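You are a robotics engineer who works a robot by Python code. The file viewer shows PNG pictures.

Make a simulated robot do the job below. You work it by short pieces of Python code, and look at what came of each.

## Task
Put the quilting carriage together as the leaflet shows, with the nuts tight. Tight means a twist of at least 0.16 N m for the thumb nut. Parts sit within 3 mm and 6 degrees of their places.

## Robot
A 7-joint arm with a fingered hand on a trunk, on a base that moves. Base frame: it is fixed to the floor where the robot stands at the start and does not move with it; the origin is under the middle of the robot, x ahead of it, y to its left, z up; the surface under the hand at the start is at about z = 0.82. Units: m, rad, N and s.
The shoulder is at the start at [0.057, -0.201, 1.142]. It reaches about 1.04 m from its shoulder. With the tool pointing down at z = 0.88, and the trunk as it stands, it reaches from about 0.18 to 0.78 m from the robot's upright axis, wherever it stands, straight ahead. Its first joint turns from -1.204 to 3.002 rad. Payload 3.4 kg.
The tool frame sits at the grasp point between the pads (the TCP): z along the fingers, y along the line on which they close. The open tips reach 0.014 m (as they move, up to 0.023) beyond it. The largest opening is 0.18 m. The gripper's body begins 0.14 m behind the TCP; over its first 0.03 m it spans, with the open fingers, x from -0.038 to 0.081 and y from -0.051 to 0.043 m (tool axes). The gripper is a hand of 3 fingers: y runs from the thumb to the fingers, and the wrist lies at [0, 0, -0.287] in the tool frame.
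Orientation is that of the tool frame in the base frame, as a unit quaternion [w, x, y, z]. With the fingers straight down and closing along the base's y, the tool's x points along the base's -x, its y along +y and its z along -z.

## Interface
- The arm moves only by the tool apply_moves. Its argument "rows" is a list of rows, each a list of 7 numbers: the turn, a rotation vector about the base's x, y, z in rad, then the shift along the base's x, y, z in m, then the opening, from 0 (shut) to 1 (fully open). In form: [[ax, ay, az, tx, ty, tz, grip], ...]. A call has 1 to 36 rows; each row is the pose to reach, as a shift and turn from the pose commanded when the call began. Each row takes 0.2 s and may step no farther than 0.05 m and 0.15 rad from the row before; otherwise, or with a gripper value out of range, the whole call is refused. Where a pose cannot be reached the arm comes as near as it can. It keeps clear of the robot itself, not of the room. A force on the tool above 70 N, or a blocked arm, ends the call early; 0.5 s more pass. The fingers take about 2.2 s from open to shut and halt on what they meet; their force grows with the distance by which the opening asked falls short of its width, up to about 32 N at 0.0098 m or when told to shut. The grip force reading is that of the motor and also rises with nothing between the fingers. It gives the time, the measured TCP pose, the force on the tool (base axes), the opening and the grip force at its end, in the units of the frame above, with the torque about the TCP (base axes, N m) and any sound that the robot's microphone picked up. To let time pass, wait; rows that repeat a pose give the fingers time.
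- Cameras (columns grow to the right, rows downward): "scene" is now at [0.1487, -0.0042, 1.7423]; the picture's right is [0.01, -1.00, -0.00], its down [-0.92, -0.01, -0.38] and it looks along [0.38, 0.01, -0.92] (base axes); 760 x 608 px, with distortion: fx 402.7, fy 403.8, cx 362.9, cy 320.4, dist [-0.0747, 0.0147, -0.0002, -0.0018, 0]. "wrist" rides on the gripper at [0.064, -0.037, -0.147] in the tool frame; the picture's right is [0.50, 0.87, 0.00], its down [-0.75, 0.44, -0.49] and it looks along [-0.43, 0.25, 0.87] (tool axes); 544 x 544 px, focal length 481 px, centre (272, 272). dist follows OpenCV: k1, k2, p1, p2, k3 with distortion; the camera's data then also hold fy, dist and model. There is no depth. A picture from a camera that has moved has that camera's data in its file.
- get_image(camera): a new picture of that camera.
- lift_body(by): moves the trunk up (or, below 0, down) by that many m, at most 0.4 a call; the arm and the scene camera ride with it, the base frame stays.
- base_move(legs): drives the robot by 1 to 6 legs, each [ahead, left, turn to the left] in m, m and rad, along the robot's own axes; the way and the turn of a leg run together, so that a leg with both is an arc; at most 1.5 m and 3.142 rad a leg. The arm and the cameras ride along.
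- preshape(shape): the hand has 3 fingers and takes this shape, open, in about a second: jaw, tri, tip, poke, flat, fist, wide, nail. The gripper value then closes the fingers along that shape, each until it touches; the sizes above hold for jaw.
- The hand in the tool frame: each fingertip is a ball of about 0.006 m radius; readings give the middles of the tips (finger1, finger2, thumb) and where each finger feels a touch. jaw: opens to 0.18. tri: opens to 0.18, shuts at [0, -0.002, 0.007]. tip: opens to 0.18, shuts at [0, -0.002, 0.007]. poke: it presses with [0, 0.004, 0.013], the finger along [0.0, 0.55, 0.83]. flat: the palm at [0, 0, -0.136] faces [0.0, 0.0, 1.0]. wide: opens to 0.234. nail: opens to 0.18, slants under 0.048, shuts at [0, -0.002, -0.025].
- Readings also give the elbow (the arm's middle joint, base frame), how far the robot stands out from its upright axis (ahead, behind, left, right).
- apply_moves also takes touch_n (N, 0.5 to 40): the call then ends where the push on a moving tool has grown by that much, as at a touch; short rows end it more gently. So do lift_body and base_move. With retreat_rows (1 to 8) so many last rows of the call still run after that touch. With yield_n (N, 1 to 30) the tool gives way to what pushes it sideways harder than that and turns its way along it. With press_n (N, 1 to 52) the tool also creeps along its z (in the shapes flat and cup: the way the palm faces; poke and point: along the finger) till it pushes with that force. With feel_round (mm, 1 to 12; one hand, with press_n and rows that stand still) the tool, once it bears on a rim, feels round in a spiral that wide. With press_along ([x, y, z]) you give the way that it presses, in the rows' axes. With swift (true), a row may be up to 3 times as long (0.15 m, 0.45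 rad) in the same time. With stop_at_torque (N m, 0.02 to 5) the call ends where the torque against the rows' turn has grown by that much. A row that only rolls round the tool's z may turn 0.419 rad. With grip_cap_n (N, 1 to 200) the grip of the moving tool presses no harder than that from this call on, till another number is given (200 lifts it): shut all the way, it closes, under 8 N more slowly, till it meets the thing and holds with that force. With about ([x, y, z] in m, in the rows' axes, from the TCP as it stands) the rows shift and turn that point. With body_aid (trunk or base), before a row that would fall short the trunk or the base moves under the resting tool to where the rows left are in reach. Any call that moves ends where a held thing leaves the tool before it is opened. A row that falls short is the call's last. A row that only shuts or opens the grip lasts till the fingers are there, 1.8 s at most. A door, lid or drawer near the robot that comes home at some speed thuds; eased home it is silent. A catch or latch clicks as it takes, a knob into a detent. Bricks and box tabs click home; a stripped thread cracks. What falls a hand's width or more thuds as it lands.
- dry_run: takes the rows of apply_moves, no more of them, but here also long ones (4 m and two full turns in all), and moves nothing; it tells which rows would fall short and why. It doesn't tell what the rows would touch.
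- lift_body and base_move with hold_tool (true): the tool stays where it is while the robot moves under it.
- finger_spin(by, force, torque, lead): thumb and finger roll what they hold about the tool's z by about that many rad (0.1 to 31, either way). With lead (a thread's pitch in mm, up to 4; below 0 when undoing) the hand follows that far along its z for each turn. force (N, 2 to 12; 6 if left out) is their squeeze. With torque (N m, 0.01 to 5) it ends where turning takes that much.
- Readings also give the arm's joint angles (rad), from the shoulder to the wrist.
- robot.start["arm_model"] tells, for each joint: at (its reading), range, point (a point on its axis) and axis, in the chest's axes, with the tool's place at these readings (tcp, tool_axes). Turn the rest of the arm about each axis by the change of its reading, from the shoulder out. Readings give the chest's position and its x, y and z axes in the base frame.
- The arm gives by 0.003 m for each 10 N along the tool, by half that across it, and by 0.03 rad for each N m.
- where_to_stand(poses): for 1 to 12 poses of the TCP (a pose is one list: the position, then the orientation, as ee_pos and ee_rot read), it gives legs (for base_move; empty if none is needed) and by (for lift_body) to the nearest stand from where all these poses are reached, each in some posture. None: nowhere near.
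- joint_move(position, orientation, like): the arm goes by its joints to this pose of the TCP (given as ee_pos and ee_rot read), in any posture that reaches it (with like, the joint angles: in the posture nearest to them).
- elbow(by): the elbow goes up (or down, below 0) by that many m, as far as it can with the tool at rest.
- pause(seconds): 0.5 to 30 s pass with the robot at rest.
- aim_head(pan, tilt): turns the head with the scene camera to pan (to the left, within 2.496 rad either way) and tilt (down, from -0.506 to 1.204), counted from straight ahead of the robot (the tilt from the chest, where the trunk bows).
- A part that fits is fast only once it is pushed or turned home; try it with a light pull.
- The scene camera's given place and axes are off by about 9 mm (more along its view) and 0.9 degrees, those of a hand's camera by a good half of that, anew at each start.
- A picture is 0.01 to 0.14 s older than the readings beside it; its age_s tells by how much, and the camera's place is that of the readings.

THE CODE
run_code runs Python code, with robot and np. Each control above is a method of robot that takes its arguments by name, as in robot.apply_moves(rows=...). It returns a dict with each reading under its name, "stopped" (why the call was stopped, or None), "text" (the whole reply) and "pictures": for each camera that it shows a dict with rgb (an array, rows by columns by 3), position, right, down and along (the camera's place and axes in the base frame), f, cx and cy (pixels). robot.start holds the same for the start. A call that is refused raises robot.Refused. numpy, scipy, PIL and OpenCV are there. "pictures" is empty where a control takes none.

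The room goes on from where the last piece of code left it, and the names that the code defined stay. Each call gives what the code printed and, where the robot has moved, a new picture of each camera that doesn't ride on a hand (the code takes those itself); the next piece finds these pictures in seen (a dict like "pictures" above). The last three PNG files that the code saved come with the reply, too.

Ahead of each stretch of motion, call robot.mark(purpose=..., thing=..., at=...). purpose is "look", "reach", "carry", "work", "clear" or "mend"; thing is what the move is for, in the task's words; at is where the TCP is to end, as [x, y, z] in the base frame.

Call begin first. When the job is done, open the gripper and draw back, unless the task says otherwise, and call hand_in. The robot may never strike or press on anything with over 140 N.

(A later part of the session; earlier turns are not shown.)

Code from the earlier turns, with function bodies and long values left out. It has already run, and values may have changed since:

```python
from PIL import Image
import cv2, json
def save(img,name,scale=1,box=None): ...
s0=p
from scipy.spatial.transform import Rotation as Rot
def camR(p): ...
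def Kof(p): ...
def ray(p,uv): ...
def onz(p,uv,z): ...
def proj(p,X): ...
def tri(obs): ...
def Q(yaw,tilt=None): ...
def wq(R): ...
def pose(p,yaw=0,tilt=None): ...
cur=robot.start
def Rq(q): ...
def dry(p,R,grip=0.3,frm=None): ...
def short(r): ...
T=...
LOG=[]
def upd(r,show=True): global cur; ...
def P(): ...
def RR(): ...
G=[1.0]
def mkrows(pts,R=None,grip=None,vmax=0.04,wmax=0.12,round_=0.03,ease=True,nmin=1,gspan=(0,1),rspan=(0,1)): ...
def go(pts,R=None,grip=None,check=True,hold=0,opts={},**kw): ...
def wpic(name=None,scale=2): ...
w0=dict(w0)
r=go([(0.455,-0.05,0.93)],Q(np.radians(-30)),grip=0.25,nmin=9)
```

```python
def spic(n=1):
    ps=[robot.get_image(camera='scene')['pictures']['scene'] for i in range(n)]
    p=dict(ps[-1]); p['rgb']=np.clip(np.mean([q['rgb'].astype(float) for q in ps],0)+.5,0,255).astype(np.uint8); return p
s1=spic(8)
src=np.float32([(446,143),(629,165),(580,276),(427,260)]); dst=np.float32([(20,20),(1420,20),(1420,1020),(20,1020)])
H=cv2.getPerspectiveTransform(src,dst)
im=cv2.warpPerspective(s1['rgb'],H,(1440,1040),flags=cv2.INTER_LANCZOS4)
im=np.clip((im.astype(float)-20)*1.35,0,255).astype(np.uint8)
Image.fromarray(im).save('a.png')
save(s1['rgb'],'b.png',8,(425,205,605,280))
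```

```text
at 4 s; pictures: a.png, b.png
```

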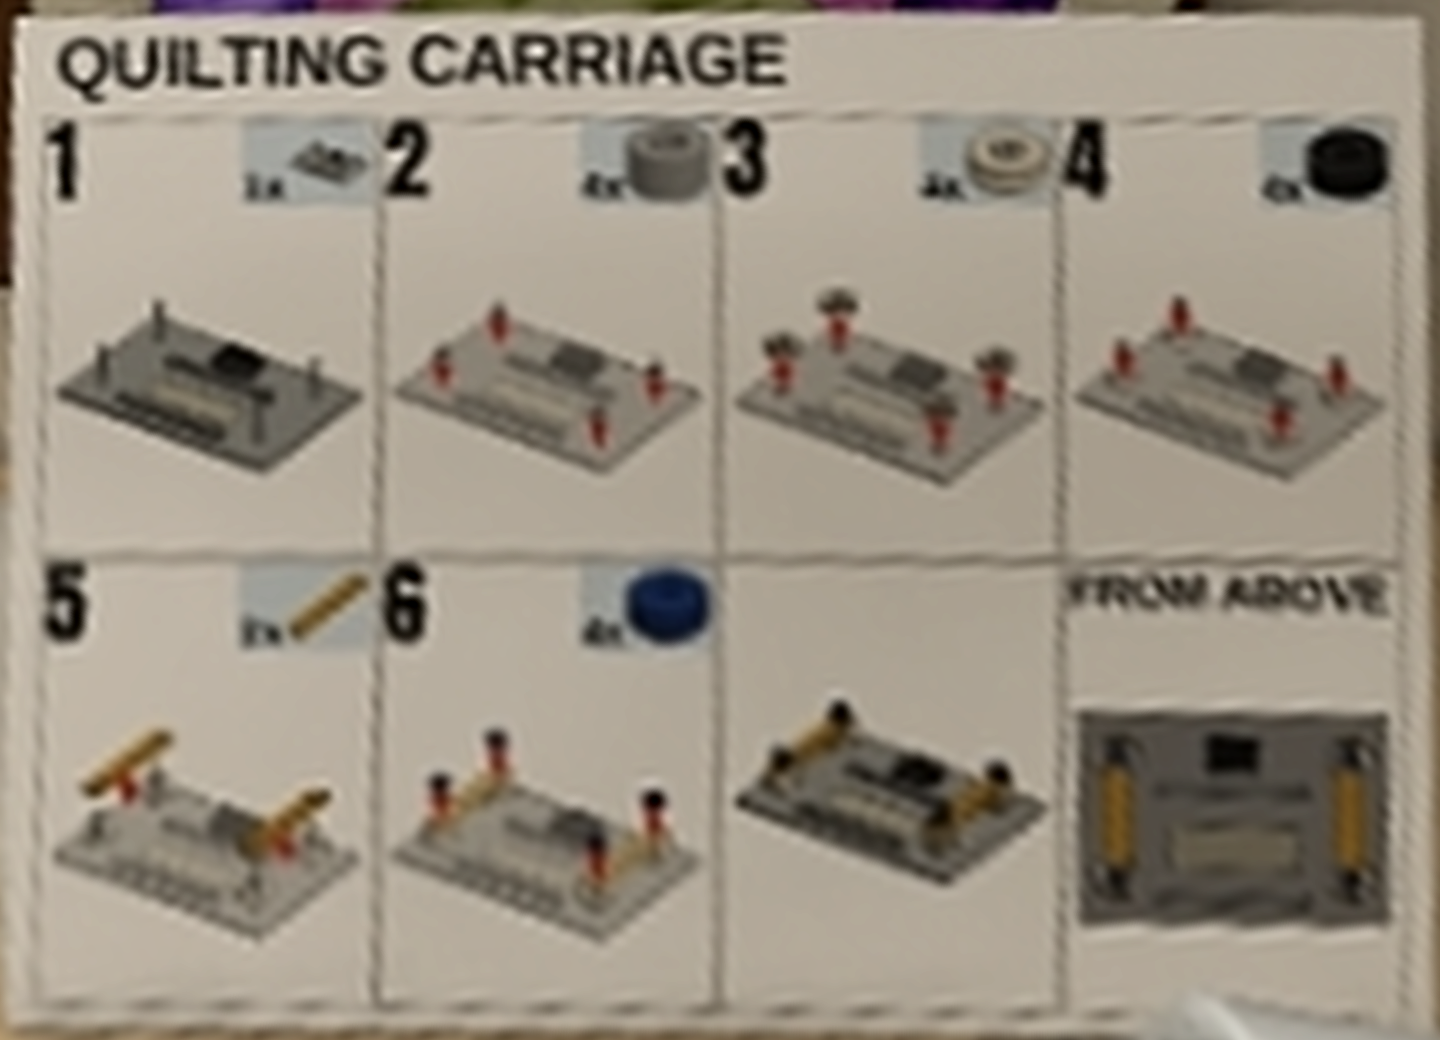

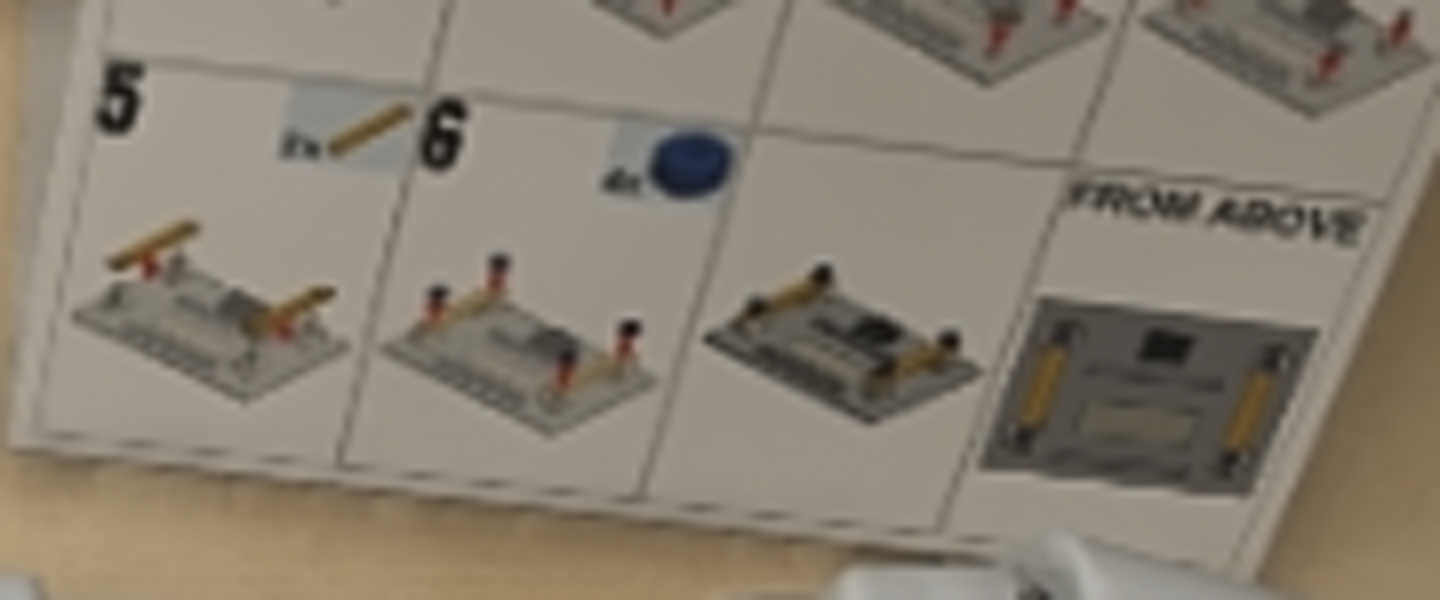

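```python
from scipy.ndimage import map_coordinates, gaussian_filter
from scipy.optimize import least_squares
# hand-eye: nominal from the first picture
HE_t0=LOG[0]['tR'].T@(LOG[0]['position']-LOG[0]['tp']); HE_R0=LOG[0]['tR'].T@camR(LOG[0])
print(HE_t0, LOG[1]['tR'].T@(LOG[1]['position']-LOG[1]['tp']), np.degrees(Rot.from_matrix(HE_R0.T@LOG[1]['tR'].T@camR(LOG[1])).as_rotvec()))
HE=np.zeros(7)  # rot (cam axes), trans (cam axes), df/f
def cal(p,he=None):
    he=HE if he is None else he
    R0=camR(p); R=R0@Rot.from_rotvec(he[:3]).as_matrix()
    q=dict(p); q['position']=np.array(p['position'])+R0@he[3:6]; q['right'],q['down'],q['along']=R[:,0],R[:,1],R[:,2]; q['f']=p['f']*(1+he[6]); return q
def rect(p,c,half=0.03,res=0.0001):
    n=int(2*half/res); g=(np.arange(n)-n/2+.5)*res
    # picture: up = +x, left = +y
    X=np.stack(np.broadcast_arrays(c[0]-g[:,None],c[1]-g[None,:],c[2]),-1)
    uv=proj(p,X.reshape(-1,3)).reshape(n,n,2).astype(np.float32)
    return cv2.remap(p['rgb'],uv[...,0],uv[...,1],cv2.INTER_CUBIC)
def samp(p,X):
    uv=proj(p,X.reshape(-1,3)); im=p['rgb'].astype(float)
    return np.stack([map_coordinates(im[...,k],[uv[:,1],uv[:,0]],order=1,mode='nearest') for k in range(3)],-1).reshape(X.shape[:-1]+(3,))
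def fitcirc(p,c,r,win=0.0012,ang=(0,360),n=72,sign=0,fixr=False,ax=None,it=3):
    c=np.array(c,float); a=np.radians(np.linspace(ang[0],ang[1],n,endpoint=False))
    E=np.eye(3) if ax is None else ax
    u=np.cos(a)[:,None]*E[:,0]+np.sin(a)[:,None]*E[:,1]
    px=np.linalg.norm(c-p['position'])/p['f']
    for k in range(it):
        ds=np.arange(-win-2*px,win+2*px,px/4)
        X=c+u[:,None,:]*(r+ds)[None,:,None]
        v=samp(p,X); g=np.gradient(gaussian_filter(v,(0,2,0)),axis=1)
        m=np.linalg.norm(g,axis=2) if sign==0 else np.maximum(0,sign*g.sum(2))
        m=m*(np.abs(ds)<=win)
        j=m.argmax(1); w=m.max(1); rr=r+ds[j]
        pts=np.c_[np.cos(a)*rr,np.sin(a)*rr]; w=np.sqrt(np.minimum(w/np.median(w),1))
        f=lambda x:w*(np.hypot(pts[:,0]-x[0],pts[:,1]-x[1])-(r if fixr else x[2]))/px
        s=least_squares(f,[0,0,r],loss='cauchy',f_scale=0.3,x_scale=1e-3)
        c=c+s.x[0]*E[:,0]+s.x[1]*E[:,1]; r=r if fixr else s.x[2]; win=max(win*0.6,1.2*px)
    return c,r,float(np.median(np.abs(s.fun)))
def circpts(c,r,ax=None):
    a=np.linspace(0,2*np.pi,90); E=np.eye(3) if ax is None else ax
    return np.array(c)+r*(np.cos(a)[:,None]*E[:,0]+np.sin(a)[:,None]*E[:,1])
def crop(p,center,half=40,scale=6,curves=(),marks=()):
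    u,v=int(round(center[0])),int(round(center[1]))
    M=np.float32([[scale,0,scale*(half-u)+scale/2-.5],[0,scale,scale*(half-v)+scale/2-.5]])
    im=cv2.warpAffine(p['rgb'],M,(2*half*scale,2*half*scale),flags=cv2.INTER_CUBIC)
    for cv in curves:
        uv=proj(p,cv).reshape(-1,2); q=uv*scale+M[:,2]
        for x in q[::2]: cv2.circle(im,(int(round(x[0])),int(round(x[1]))),1,(255,0,0),-1)
    for m in marks:
        x=np.array(m)*scale+M[:,2]; cv2.drawMarker(im,(int(round(x[0])),int(round(x[1]))),(0,255,0),cv2.MARKER_CROSS,12,1)
    return im
def sheet(ims,name,cols=3):
    h=max(i.shape[0] for i in ims); w=max(i.shape[1] for i in ims); rows=(len(ims)+cols-1)//cols
    out=np.zeros((rows*h,min(cols,len(ims))*w,3),np.uint8)
    for k,i in enumerate(ims): out[(k//cols)*h:(k//cols)*h+i.shape[0],(k%cols)*w:(k%cols)*w+i.shape[1]]=i
    Image.fromarray(out).save(name)
OBS=[]  # (pic id, name, uv)
def h2(u,v): return ((u+.5)/2-.5,(v+.5)/2-.5)
ims=[]
for pid,nm,uv,r,z in [(0,'sp2',h2(451,169),.0045,.832),(1,'sp2',h2(522,324),.0045,.832),(0,'wh1',h2(736,128),.011,.836),(1,'wh1',h2(949,8),.011,.836),(0,'sp3',h2(674,478),.0045,.834),(1,'sp3',h2(1076,571),.0045,.834),
  (0,'br2',h2(438,577),.011,.838),(1,'br2',h2(778,847),.011,.838),(0,'wh4',h2(556,778),.011,.838),(1,'wh4',h2(1068,1015),.011,.838)]:
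    p=LOG[pid]; c,r,e=fitcirc(p,onz(p,uv,z),r,ang=(-80,80) if (pid,nm)==(1,'wh1') else (0,360)); print(pid,nm,c,r,e)
    OBS.append((pid,nm,proj(p,c))); ims.append(crop(p,uv,40,4,[circpts(c,r)]))
sheet(ims,'a.png',4)
for nm in ['sp2','wh1','sp3','br2','wh4']: print(nm,tri([(LOG[i],uv) for i,n,uv in OBS if n==nm]))
ims=[]
for p in LOG:
  for t in p['tips']:
    X=p['tp']+p['tR']@t; d=X-p['position']; d/=np.linalg.norm(d); e1=np.cross(d,[0,0,1.]); e1/=np.linalg.norm(e1); ax=np.array([e1,np.cross(d,e1),d]).T
    ims.append(crop(p,proj(p,X),50,4,[circpts(X,.006,ax)]))
sheet(ims,'b.png',3)
```

```text
[ 0.0645 -0.0355 -0.148 ] [ 0.0641 -0.0379 -0.1461] [-0.123   0.2326 -0.0386]
0 sp2 [ 0.4527 -0.0539  0.832 ] 0.004955742929936899 0.12360339569326145
1 sp2 [ 0.4524 -0.0551  0.832 ] 0.004720696557463493 0.23728052129624091
0 wh1 [0.3793 0.0404 0.836 ] 0.010232103622600545 0.05100486108954968
1 wh1 [0.3795 0.0392 0.836 ] 0.010412807515436854 0.017671655281926883
0 sp3 [0.5248 0.1078 0.834 ] 0.004799934611215532 0.18407060529265468
1 sp3 [0.5255 0.1068 0.834 ] 0.00452555483099877 0.20708129528564106
0 br2 [0.6325 0.0315 0.838 ] 0.011152296066429642 0.3019473113357245
1 br2 [0.6354 0.0316 0.838 ] 0.01153465414588791 0.184701364526744
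0 wh4 [0.7219 0.1552 0.838 ] 0.011138097310062708 0.19499781226612986
1 wh4 [0.7269 0.1567 0.838 ] 0.011211490882208628 0.22603427480260585
sp2 [ 0.4527 -0.0545  0.8312]
wh1 [0.3794 0.0421 0.8279]
sp3 [0.5255 0.1077 0.8332]
br2 [0.6293 0.0301 0.8436]
wh4 [0.7168 0.1514 0.8448]
at 4 s; pictures: a.png, b.png
```

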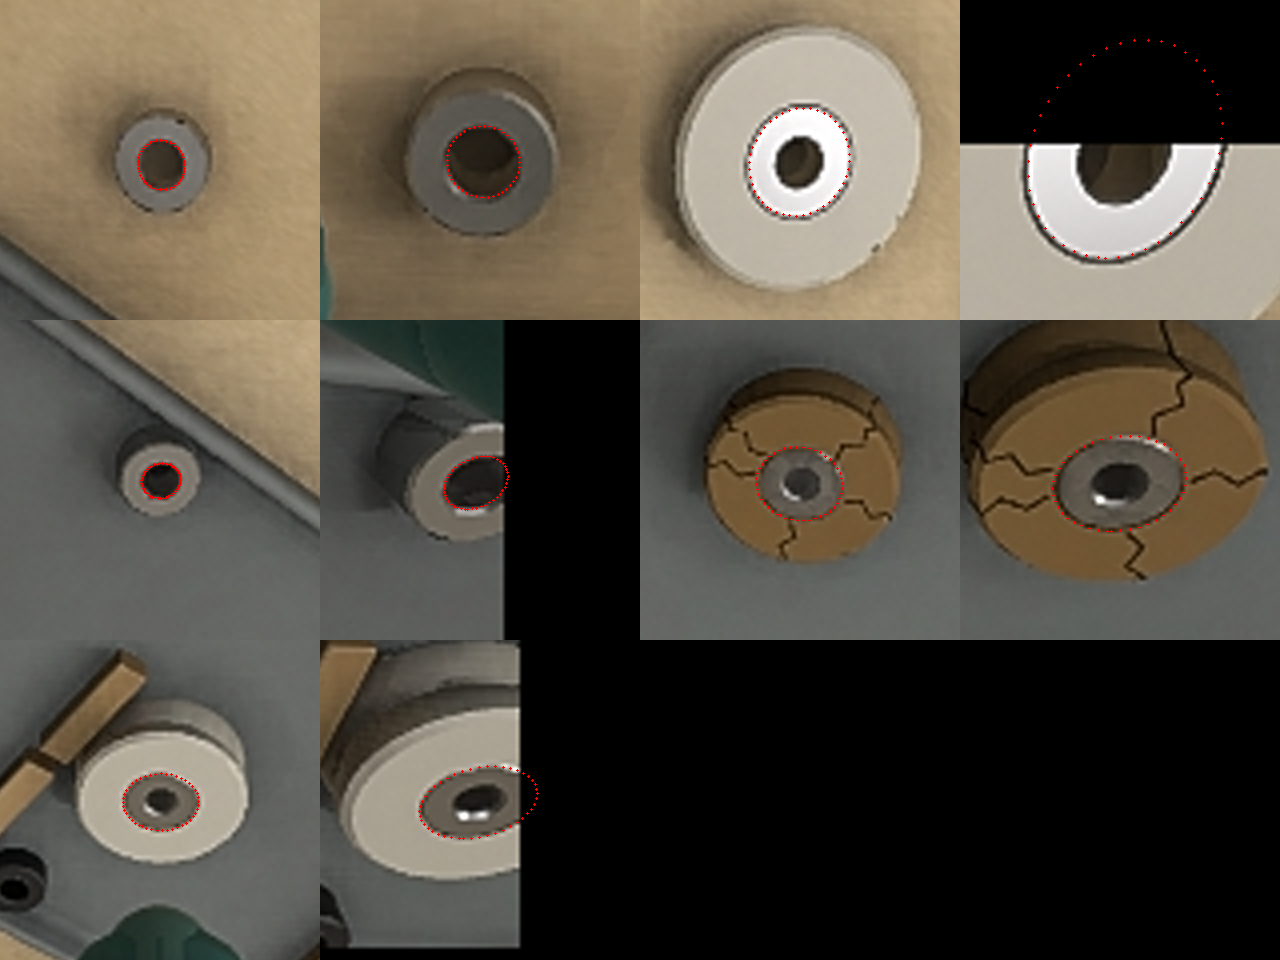

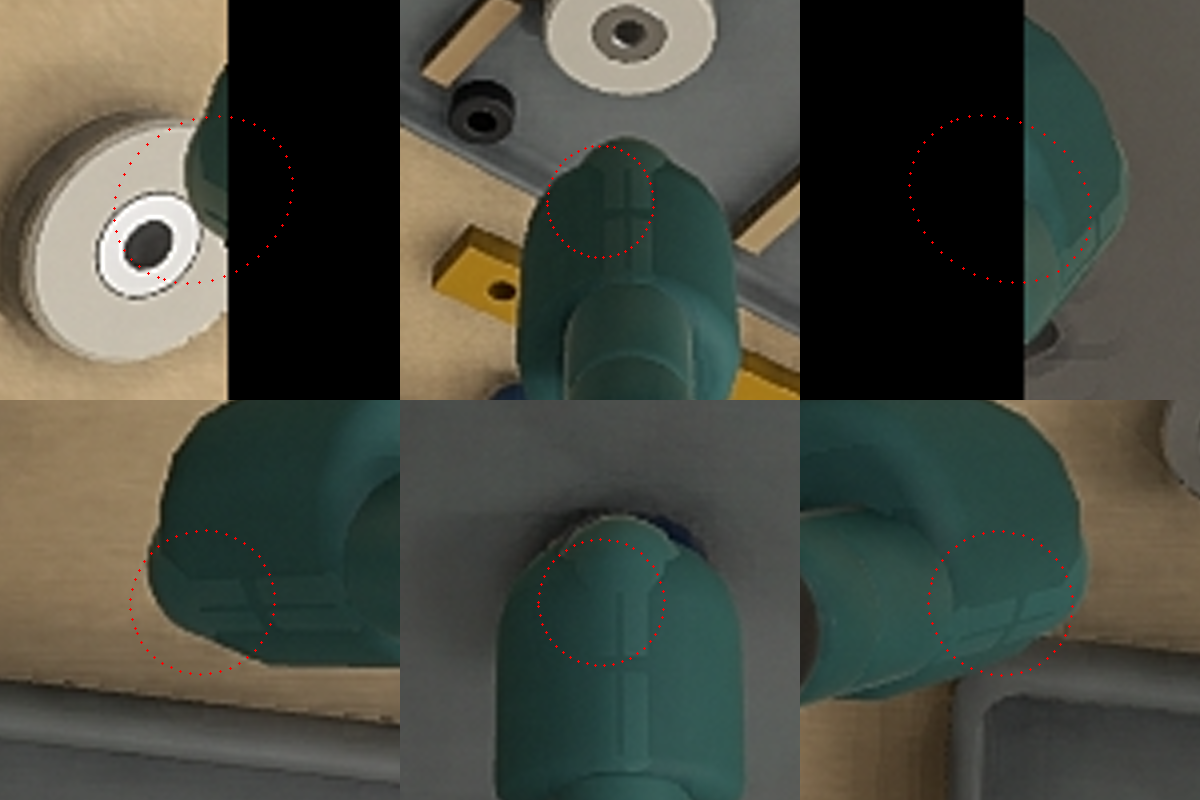

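```python
for i in range(3):
    w=robot.get_image(camera='wrist'); p=w['pictures']['wrist']; print(w['text'],w['taken'],p['position'],p['right'],p['down'],p['along'])
print(LOG[1]['position'],LOG[1]['right'],LOG[1]['down'],LOG[1]['along'])
print(repr(p['position'][0]), cur['ee_pos'],cur['ee_rot'])
print(HE_R0.T); print((LOG[1]['tR'].T@camR(LOG[1])).T)
print([m for m in dir(robot) if not m.startswith('_')])
```

```text
taken  [ 0.3796 -0.0493  1.0782] [-0.0016  1.     -0.0016] [0.8718 0.0021 0.49  ] [ 0.49   -0.0006 -0.8718]
taken  [ 0.3796 -0.0493  1.0782] [-0.0016  1.     -0.0016] [0.8718 0.0021 0.49  ] [ 0.49   -0.0006 -0.8718]
taken  [ 0.3796 -0.0493  1.0782] [-0.0016  1.     -0.0016] [0.8718 0.0021 0.49  ] [ 0.49   -0.0006 -0.8718]
[ 0.3796 -0.0493  1.0782] [-0.0016  1.     -0.0016] [0.8718 0.0021 0.49  ] [ 0.49   -0.0006 -0.8718]
np.float64(0.3796) [0.4536, -0.049, 0.9319] [-0.001, 0.259, 0.966, -0.002]
[[ 0.4994  0.8664  0.0014]
 [-0.7546  0.4357 -0.4907]
 [-0.4257  0.244   0.8713]]
[[ 0.5016  0.8651 -0.0018]
 [-0.7533  0.4358 -0.4926]
 [-0.4253  0.2484  0.8703]]
['Refused', 'start']
at 4 s; pictures: none, as the robot has not moved
```

```python
sn=0.4912; cs=np.sqrt(1-sn*sn); c30=np.cos(np.pi/6)
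NR=np.array([[.5,c30,0],[-c30*cs,.5*cs,-sn],[-c30*sn,.5*sn,cs]]).T; Nt=np.array([0.0641,-0.037,-0.147])
def toolof(p):
    R=camR(p)@NR.T; return np.array(p['position'])-R@Nt, R
for p in LOG: print(toolof(p)[0],p['tp'],np.degrees(Rot.from_matrix(toolof(p)[1]@p['tR'].T).as_rotvec()))
def toolcam(he=None):
    return cal(dict(position=Nt,right=NR[:,0],down=NR[:,1],along=NR[:,2],f=481.3,cx=272.,cy=272.),he)
def intool(p,he=None):
    q=toolcam(he); q['rgb']=p['rgb']; return q
def ballax(X,o):
    d=X-o; d/=np.linalg.norm(d); e1=NR[:,0]-d*(NR[:,0]@d); e1/=np.linalg.norm(e1); return np.array([e1,np.cross(d,e1),d]).T
ims=[];TIPOBS=[]
for pid,X,ang,off in [(1,(-.0246,.0142,.007),(-140,-40),(4,-5)),(0,(-.0832,.048,.007),(-135,-45),(5,-4)),(1,(.0246,.0142,.007),(100,200),(4,-5)),(1,(0,-.0284,.007),(-20,50),(4,-5))]:
    q=intool(LOG[pid]); X=np.array(X); ax=ballax(X,q['position']); px=np.linalg.norm(X-q['position'])/481
    c,r,e=fitcirc(q,X+ax[:,0]*off[0]*px+ax[:,1]*off[1]*px,.006,ang=ang,n=30,fixr=True,ax=ax,win=.0008)
    print(proj(q,c)-proj(q,X),e); TIPOBS.append((X,proj(q,c))); ims.append(crop(q,proj(q,X),40,6,[circpts(c,r,ax)]))
sheet(ims,'a.png',2)
def BA(tipw=1/1.5,extra=None,verbose=True,sigp=0.0003,sigr=0.0008):
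    global HE
    names=sorted({n for _,n,_ in OBS}); names=[n for n in names if sum(1 for o in OBS if o[1]==n)>=2]
    pids=sorted({i for i,n,_ in OBS if n in names})
    X0=[tri([(cal(LOG[i]),uv) for i,m,uv in OBS if m==n]) for n in names]
    x0=np.r_[HE,np.ravel(X0),np.zeros(6*len(pids))]; nn=len(names)
    def f(x):
        he=x[:7]; X=x[7:7+3*nn].reshape(-1,3); D=x[7+3*nn:].reshape(-1,6); res=[]
        cams={}
        for k,i in enumerate(pids):
            q=cal(LOG[i],he); R=Rot.from_rotvec(D[k,:3]).as_matrix()@np.array([q['right'],q['down'],q['along']]).T
            cams[i]=(q['position']+D[k,3:],R,q['f'])
        for i,n,uv in OBS:
            if n in names:
                o,R,ff=cams[i]; v=(X[names.index(n)]-o)@R; res+=list((v[:2]/v[2]*ff+CC-uv)/0.35)
        tc=toolcam(he)
        for Xt,uv in TIPOBS: res+=list((proj(tc,Xt)-uv)*tipw)
        res+=list(he[:3]/0.006)+list(he[3:6]/0.003)+[he[6]/0.003]
        res+=list(D[:,:3].ravel()/sigr)+list(D[:,3:].ravel()/sigp)
        if extra: res+=list(extra(he,dict(zip(names,X))))
        return np.array(res)
    s=least_squares(f,x0,x_scale=1e-3,loss='soft_l1',f_scale=2); HE=s.x[:7].copy()
    C=np.linalg.inv(s.jac.T@s.jac); sd=np.sqrt(np.diag(C))
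    XX=dict(zip(names,s.x[7:7+3*nn].reshape(-1,3)))
    if verbose:
        print('HE deg',np.degrees(HE[:3]),'mm',HE[3:6]*1e3,'df',HE[6],'sd',np.degrees(sd[:3]),sd[3:6]*1e3,'cost',s.cost,len(s.fun)-len(s.x))
        for k,n in enumerate(names): print(n,XX[n],sd[7+3*k:10+3*k]*1e3)
    return XX,s
CC=np.array([272.,272.])
XX,s=BA()
```

```text
[ 0.4431 -0.0141  1.1178] [ 0.4434 -0.0153  1.1168] [-0.0884 -0.0117 -0.0404]
[ 0.4534 -0.0494  0.9311] [ 0.4536 -0.049   0.9319] [ 0.1015 -0.0887  0.1076]
[ 5.1215 -6.6676] 0.14283788000129666
[ 5.198  -3.5463] 0.06346209472558462
[ 7.0675 -7.4595] 0.16223672161948763
[ 6.0311 -7.7687] 0.08216804419955073
HE deg [ 0.4563 -0.3438 -0.1129] mm [-1.0648  3.8003  0.4799] df -0.0006720463009336203 sd [0.1795 0.217  0.2251] [0.7453 0.6612 1.2799] cost 3.5795545549481442 13
br2 [0.6319 0.0272 0.8421] [1.8803 1.0335 2.197 ]
sp2 [ 0.4553 -0.0577  0.8285] [1.3462 0.6516 4.0982]
sp3 [0.5267 0.1037 0.8343] [1.5786 1.1846 2.3613]
wh1 [0.3812 0.0369 0.8366] [0.9092 1.275  3.4125]
wh4 [0.7194 0.1485 0.8422] [2.657  1.6234 2.5325]
at 4 s; pictures: a.png
```

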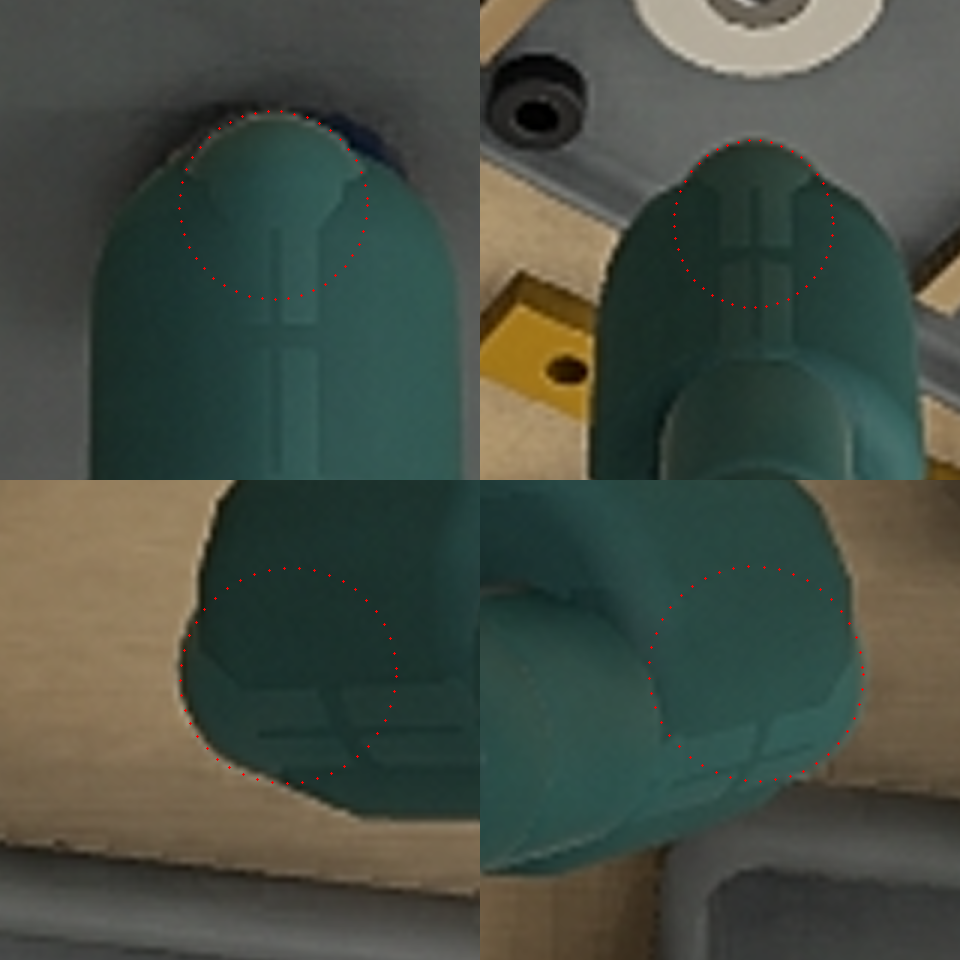

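```python
print(onz(cal(LOG[1]),[h2(555,455),h2(400,440),h2(900,495)],0.835))
def TP():
    return toolof(LOG[-1])
r=go([(0.4553,-0.0577,0.862)],Q(np.radians(-30)),grip=0.034/0.18,hold=1)
p=wpic('c.png'); print(toolof(p)[0]); q=cal(p)
c,rr,e=fitcirc(q,(0.4553,-0.0577,0.831),.0046,win=.002); print(c,rr,e)
c2,rr2,e=fitcirc(q,c,.0095,ang=(-90,90)); print(c2,rr2,e)
sheet([crop(q,proj(q,c),60,8,[circpts(c,rr),circpts(c2,rr2)])],'a.png')
```

```text
[[ 0.4899 -0.0493  0.835 ]
 [ 0.4855 -0.0919  0.835 ]
 [ 0.5017  0.0479  0.835 ]]
t 5.1 pos [0.4553, -0.0565, 0.8649] rot [0.002, 0.258, 0.966, -0.001] F [0.3, 0.1, -0.4] T [-0.02, 0.0, 0.0] open 0.0334 gf 0.1 stopped: None
[ 0.4567 -0.0568  0.8644]
[ 0.4577 -0.057   0.831 ] 0.004868881293871974 0.3730123360128718
[ 0.4577 -0.0573  0.831 ] 0.010156701852811508 0.35534905704065256
at 5 s; pictures: scene, c.png, a.png
```

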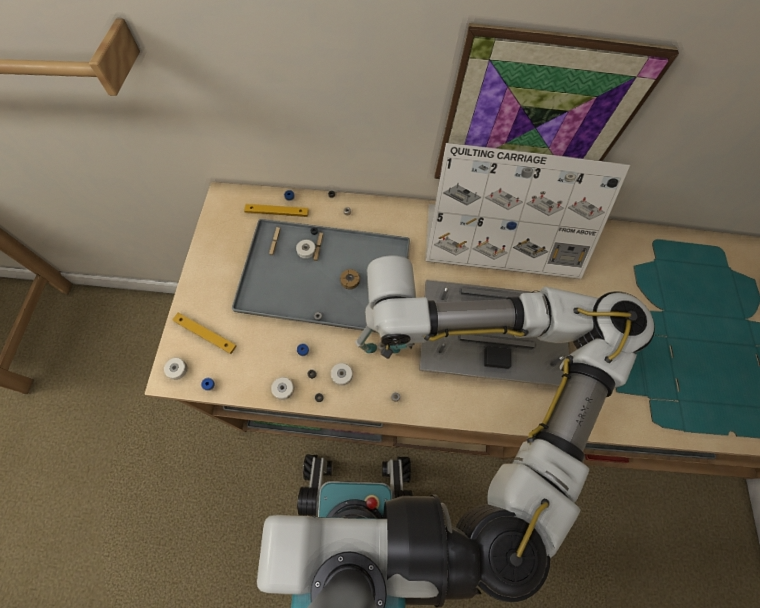

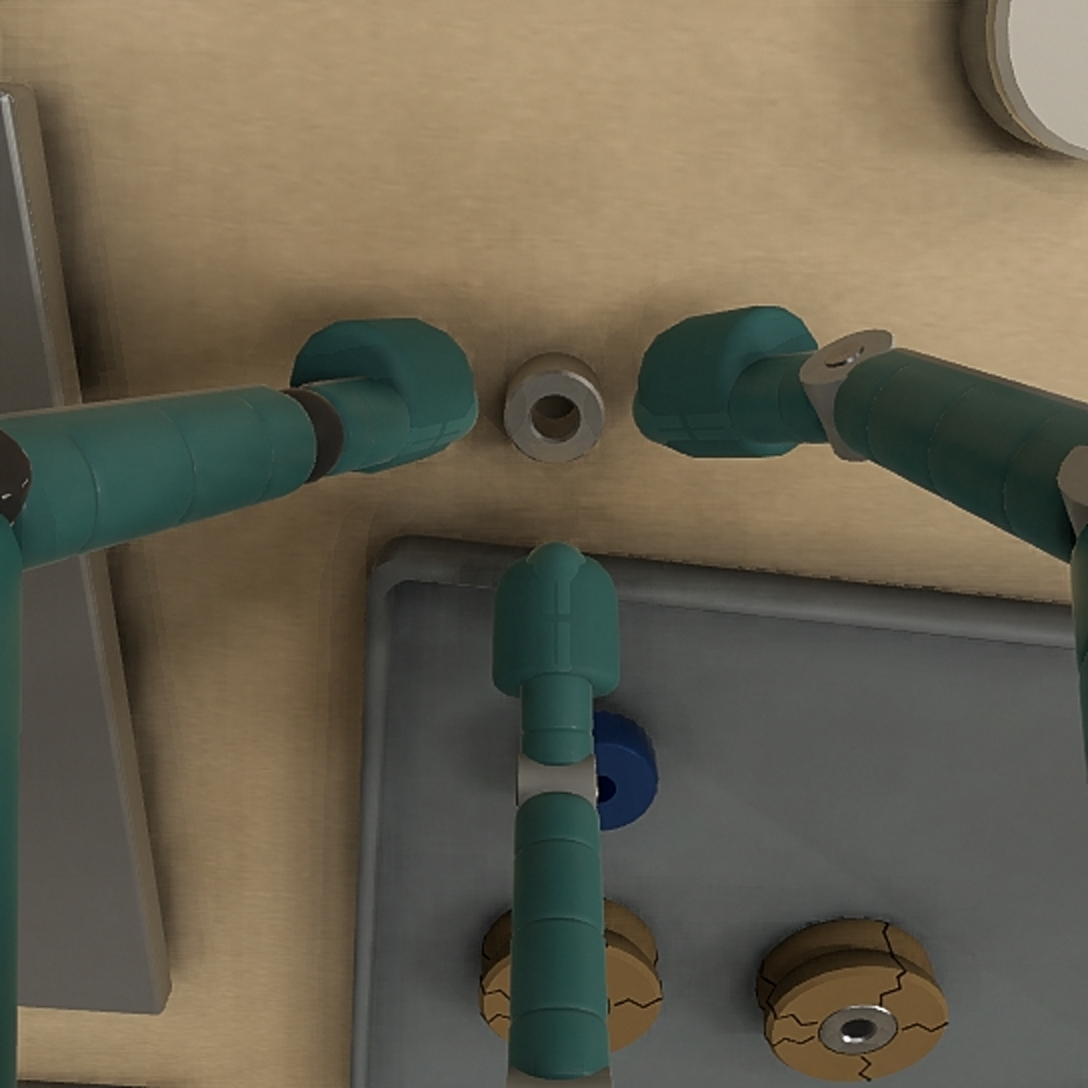

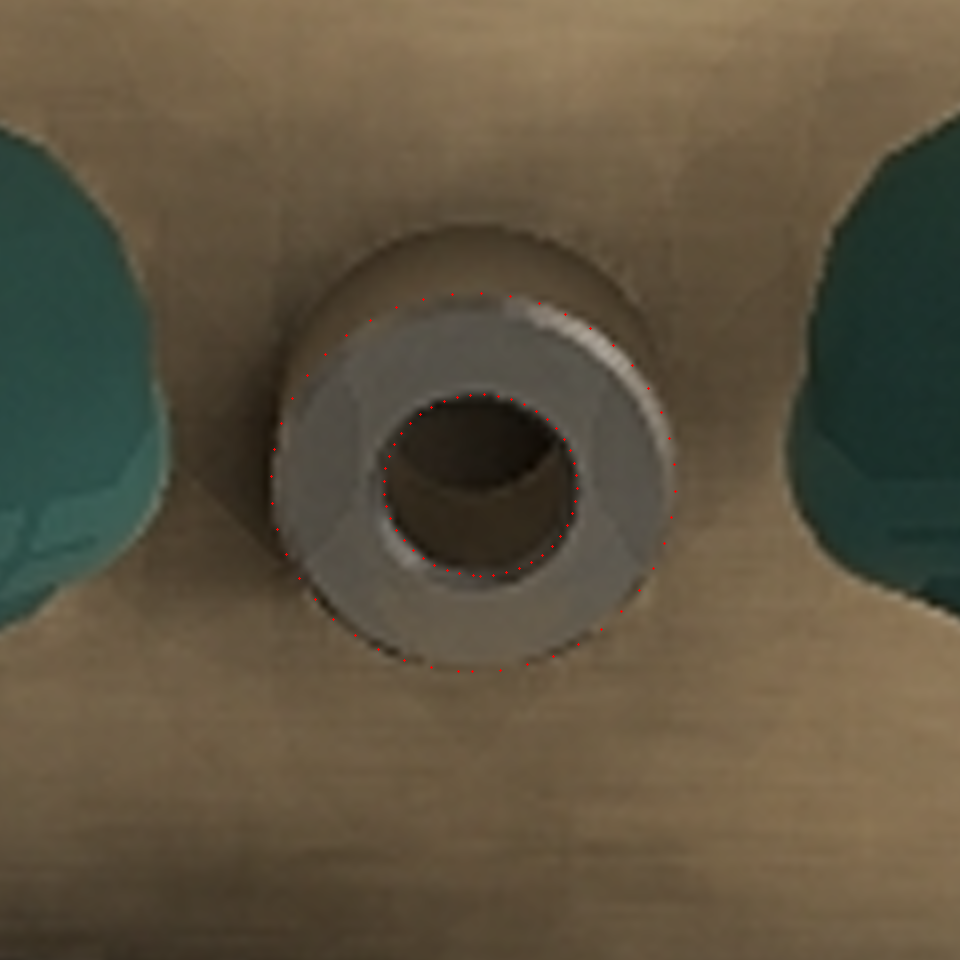

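```python
OBS.append((2,'sp2',proj(q,c)))
c_,r_,e=fitcirc(q,onz(q,h2(857,1028),.842),.011); OBS.append((2,'br2',proj(q,c_))); print(c_,r_,e)
XX,s=BA()
tc=toolcam()
def onplane(p,uv,n,d=0):
    v=ray(p,uv)[0]; o=p['position']; n=np.array(n,float); return o+v*(d-n@o)/(n@v)
for nm,uv in [('joint',(322,432)),('knuckle',(-10,480)),('padback',(385,400)),('pad top',(400,320)),('tip',(465,405))]:
    print(nm,onplane(tc,h2(*uv),(1,0,0)))
sheet([crop(LOG[0],h2(345,205),40,6),crop(LOG[1],h2(405,445),40,6),crop(LOG[2],h2(395,560),40,6),crop(LOG[0],h2(85,625),40,6),crop(LOG[1],h2(370,1050),40,6),crop(LOG[0],h2(674,470),40,6)],'a.png')
save(seen['scene']['rgb'],'b.png',8,(340,290,440,370))
save(s0['rgb'],'d.png',8,(320,250,450,360))
```

```text
[0.6369 0.0288 0.842 ] 0.010836986637063202 0.1885576283395457
HE deg [ 0.1951 -0.3291 -0.1208] mm [-1.0915  2.943   0.355 ] df 9.304406318245662e-05 sd [0.1707 0.1922 0.225 ] [0.6685 0.6323 1.2965] cost 12.35399418325286 17
br2 [0.6309 0.0269 0.8458] [1.6421 0.9389 1.682 ]
sp2 [ 0.4545 -0.0571  0.8369] [1.3741 0.4348 3.4067]
sp3 [0.5272 0.1034 0.8363] [1.5824 1.1511 2.2563]
wh1 [0.3824 0.0374 0.8361] [0.9364 1.1995 3.4637]
wh4 [0.7185 0.1477 0.8457] [2.526  1.6246 2.2428]
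joint [-0.     -0.0382 -0.0227]
knuckle [ 0.     -0.0633 -0.0649]
padback [ 0.     -0.032  -0.0018]
pad top [ 0.     -0.0353  0.0376]
tip [ 0.     -0.0188  0.0132]
at 5 s; pictures: a.png, b.png, d.png
```

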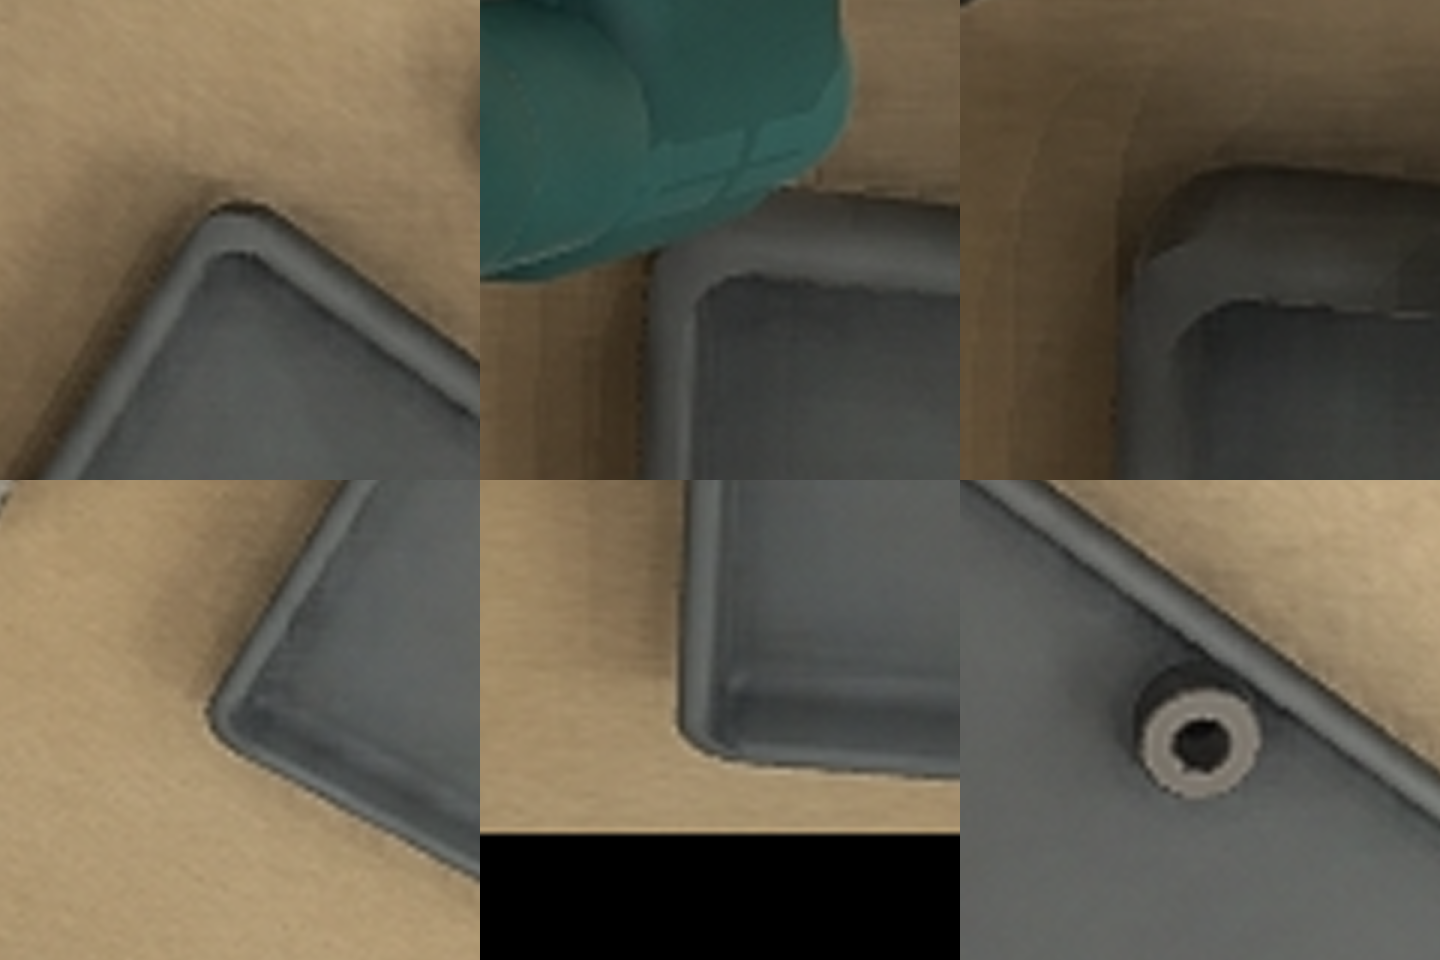

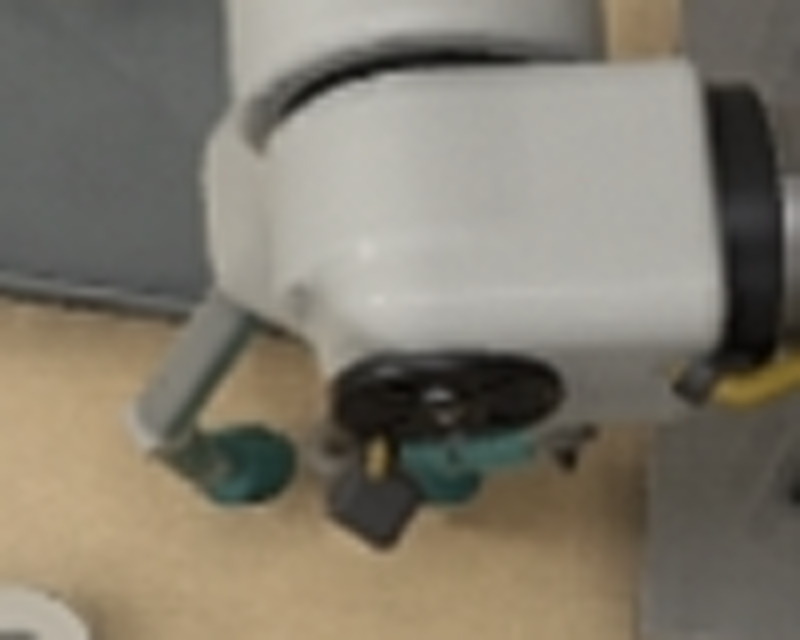

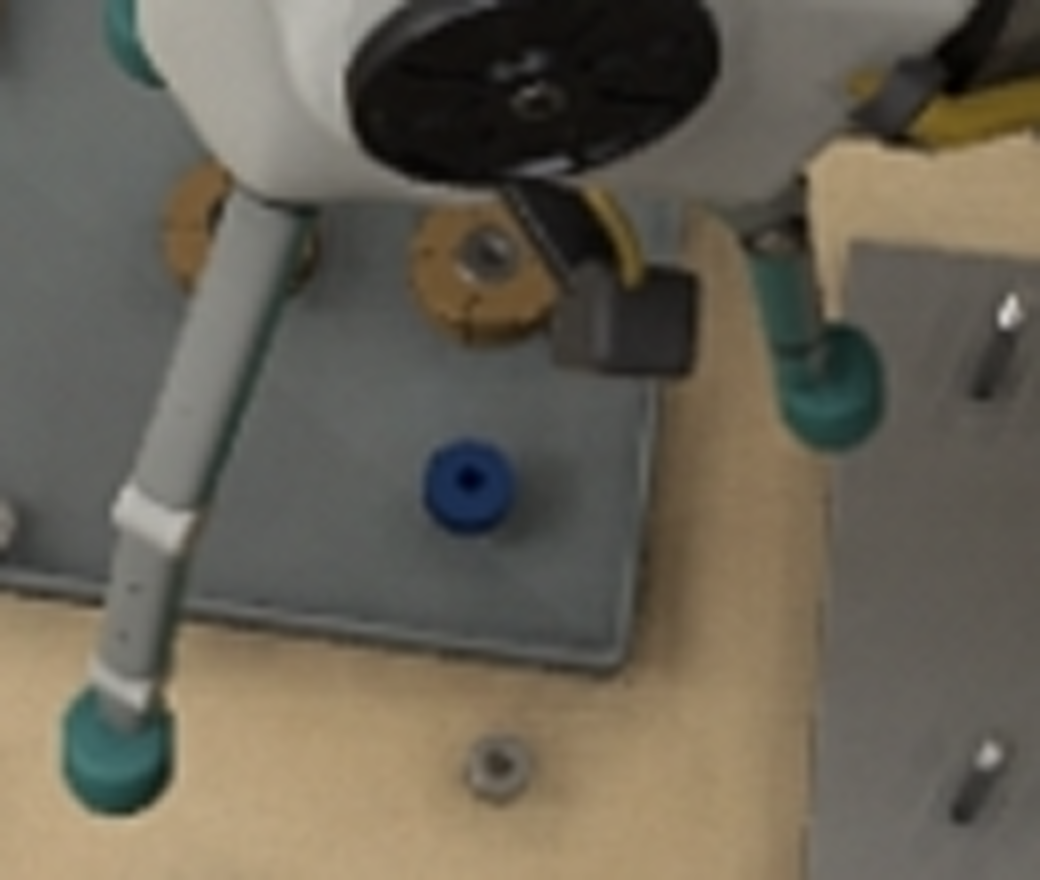

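```python
def sync(p=None):
    # take the tool pose from the wrist picture's pose (less noise than the reading)
    p=p or LOG[-1]; t,R=toolof(p); cur['ee_pos']=[float(x) for x in t]; cur['ee_rot']=wq(Rot.from_matrix(R))
sync()
def Y(d): return Q(np.radians(d))
r=go([(0.4548,-0.0571,0.852)],Y(-95),wmax=0.14)
print(r['text'])
p=wpic('c.png'); sync(); print(P(),np.degrees((RR()*Y(-95).inv()).as_rotvec())); q=cal(p)
c,rr,e=fitcirc(q,(0.4548,-0.0571,0.835),.0047,win=.002); print(c,rr,e)
OBS.append((p['id'],'sp2',proj(q,c)))
sheet([crop(q,proj(q,c),60,8,[circpts(c,rr)])],'a.png')
XX,s=BA()
```

```text
t 7.7 pos [0.4535, -0.0562, 0.8493] rot [-0.002, 0.738, 0.675, 0.001] F [-0.6, -0.3, -0.7] T [-0.03, 0.02, 0.01] open 0.0339 gf 0.1 stopped: None
t: 7.7
ee_pos: [0.4535, -0.0562, 0.8493]
ee_rot: [-0.002, 0.738, 0.675, 0.001]
force: [-0.6, -0.3, -0.7]
wrist_torque: [-0.03, 0.02, 0.01]
opening: 0.0339
grip_force: 0.1
shape: tip
fingertips: [[0.0201, 0.0112, 0.0068], [-0.0192, 0.0111, 0.007], [-0.0005, -0.0232, 0.0068]]
joint angles: [1.731, 0.672, -1.616, 2.318, 1.573, -1.536, 1.735]
elbow: [0.3759, -0.4157, 1.1507]
joints allow a turn about the tool's z of: [1.222, -4.712]
trunk travel left (down, up): [-0.25, 0.292]
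robot x, y, heading: [-0.0027, 0.0002, 0.004]
stands out: [0.501, 0.255, 0.238, 0.487]
chest position: [0.0417, -0.0036, 1.1427]
chest axes: [[0.9918, 0.0004, -0.128], [0.0, 1.0, 0.0035], [0.128, -0.0035, 0.9918]]
head pan, tilt: [0.014, 1.175]
[ 0.454  -0.0564  0.8484] [ 0.0955  0.0276 -0.0315]
[ 0.4556 -0.0545  0.835 ] 0.004611589075799321 0.23685129429732554
HE deg [ 0.0699 -0.3557 -0.1202] mm [-0.8717  2.5909  1.3095] df -0.000352262339924185 sd [0.1494 0.1904 0.2216] [0.6755 0.5811 1.1657] cost 15.446574924155733 19
br2 [0.6328 0.0277 0.844 ] [1.2108 0.9    1.4683]
sp2 [ 0.4569 -0.0568  0.8299] [0.4424 0.4082 1.4201]
sp3 [0.5287 0.1045 0.8344] [1.3048 1.0588 1.9786]
wh1 [0.3832 0.0381 0.8344] [0.7211 1.1664 3.3153]
wh4 [0.7206 0.1488 0.8443] [2.2118 1.5581 2.1321]
at 8 s; pictures: scene, c.png, a.png
```

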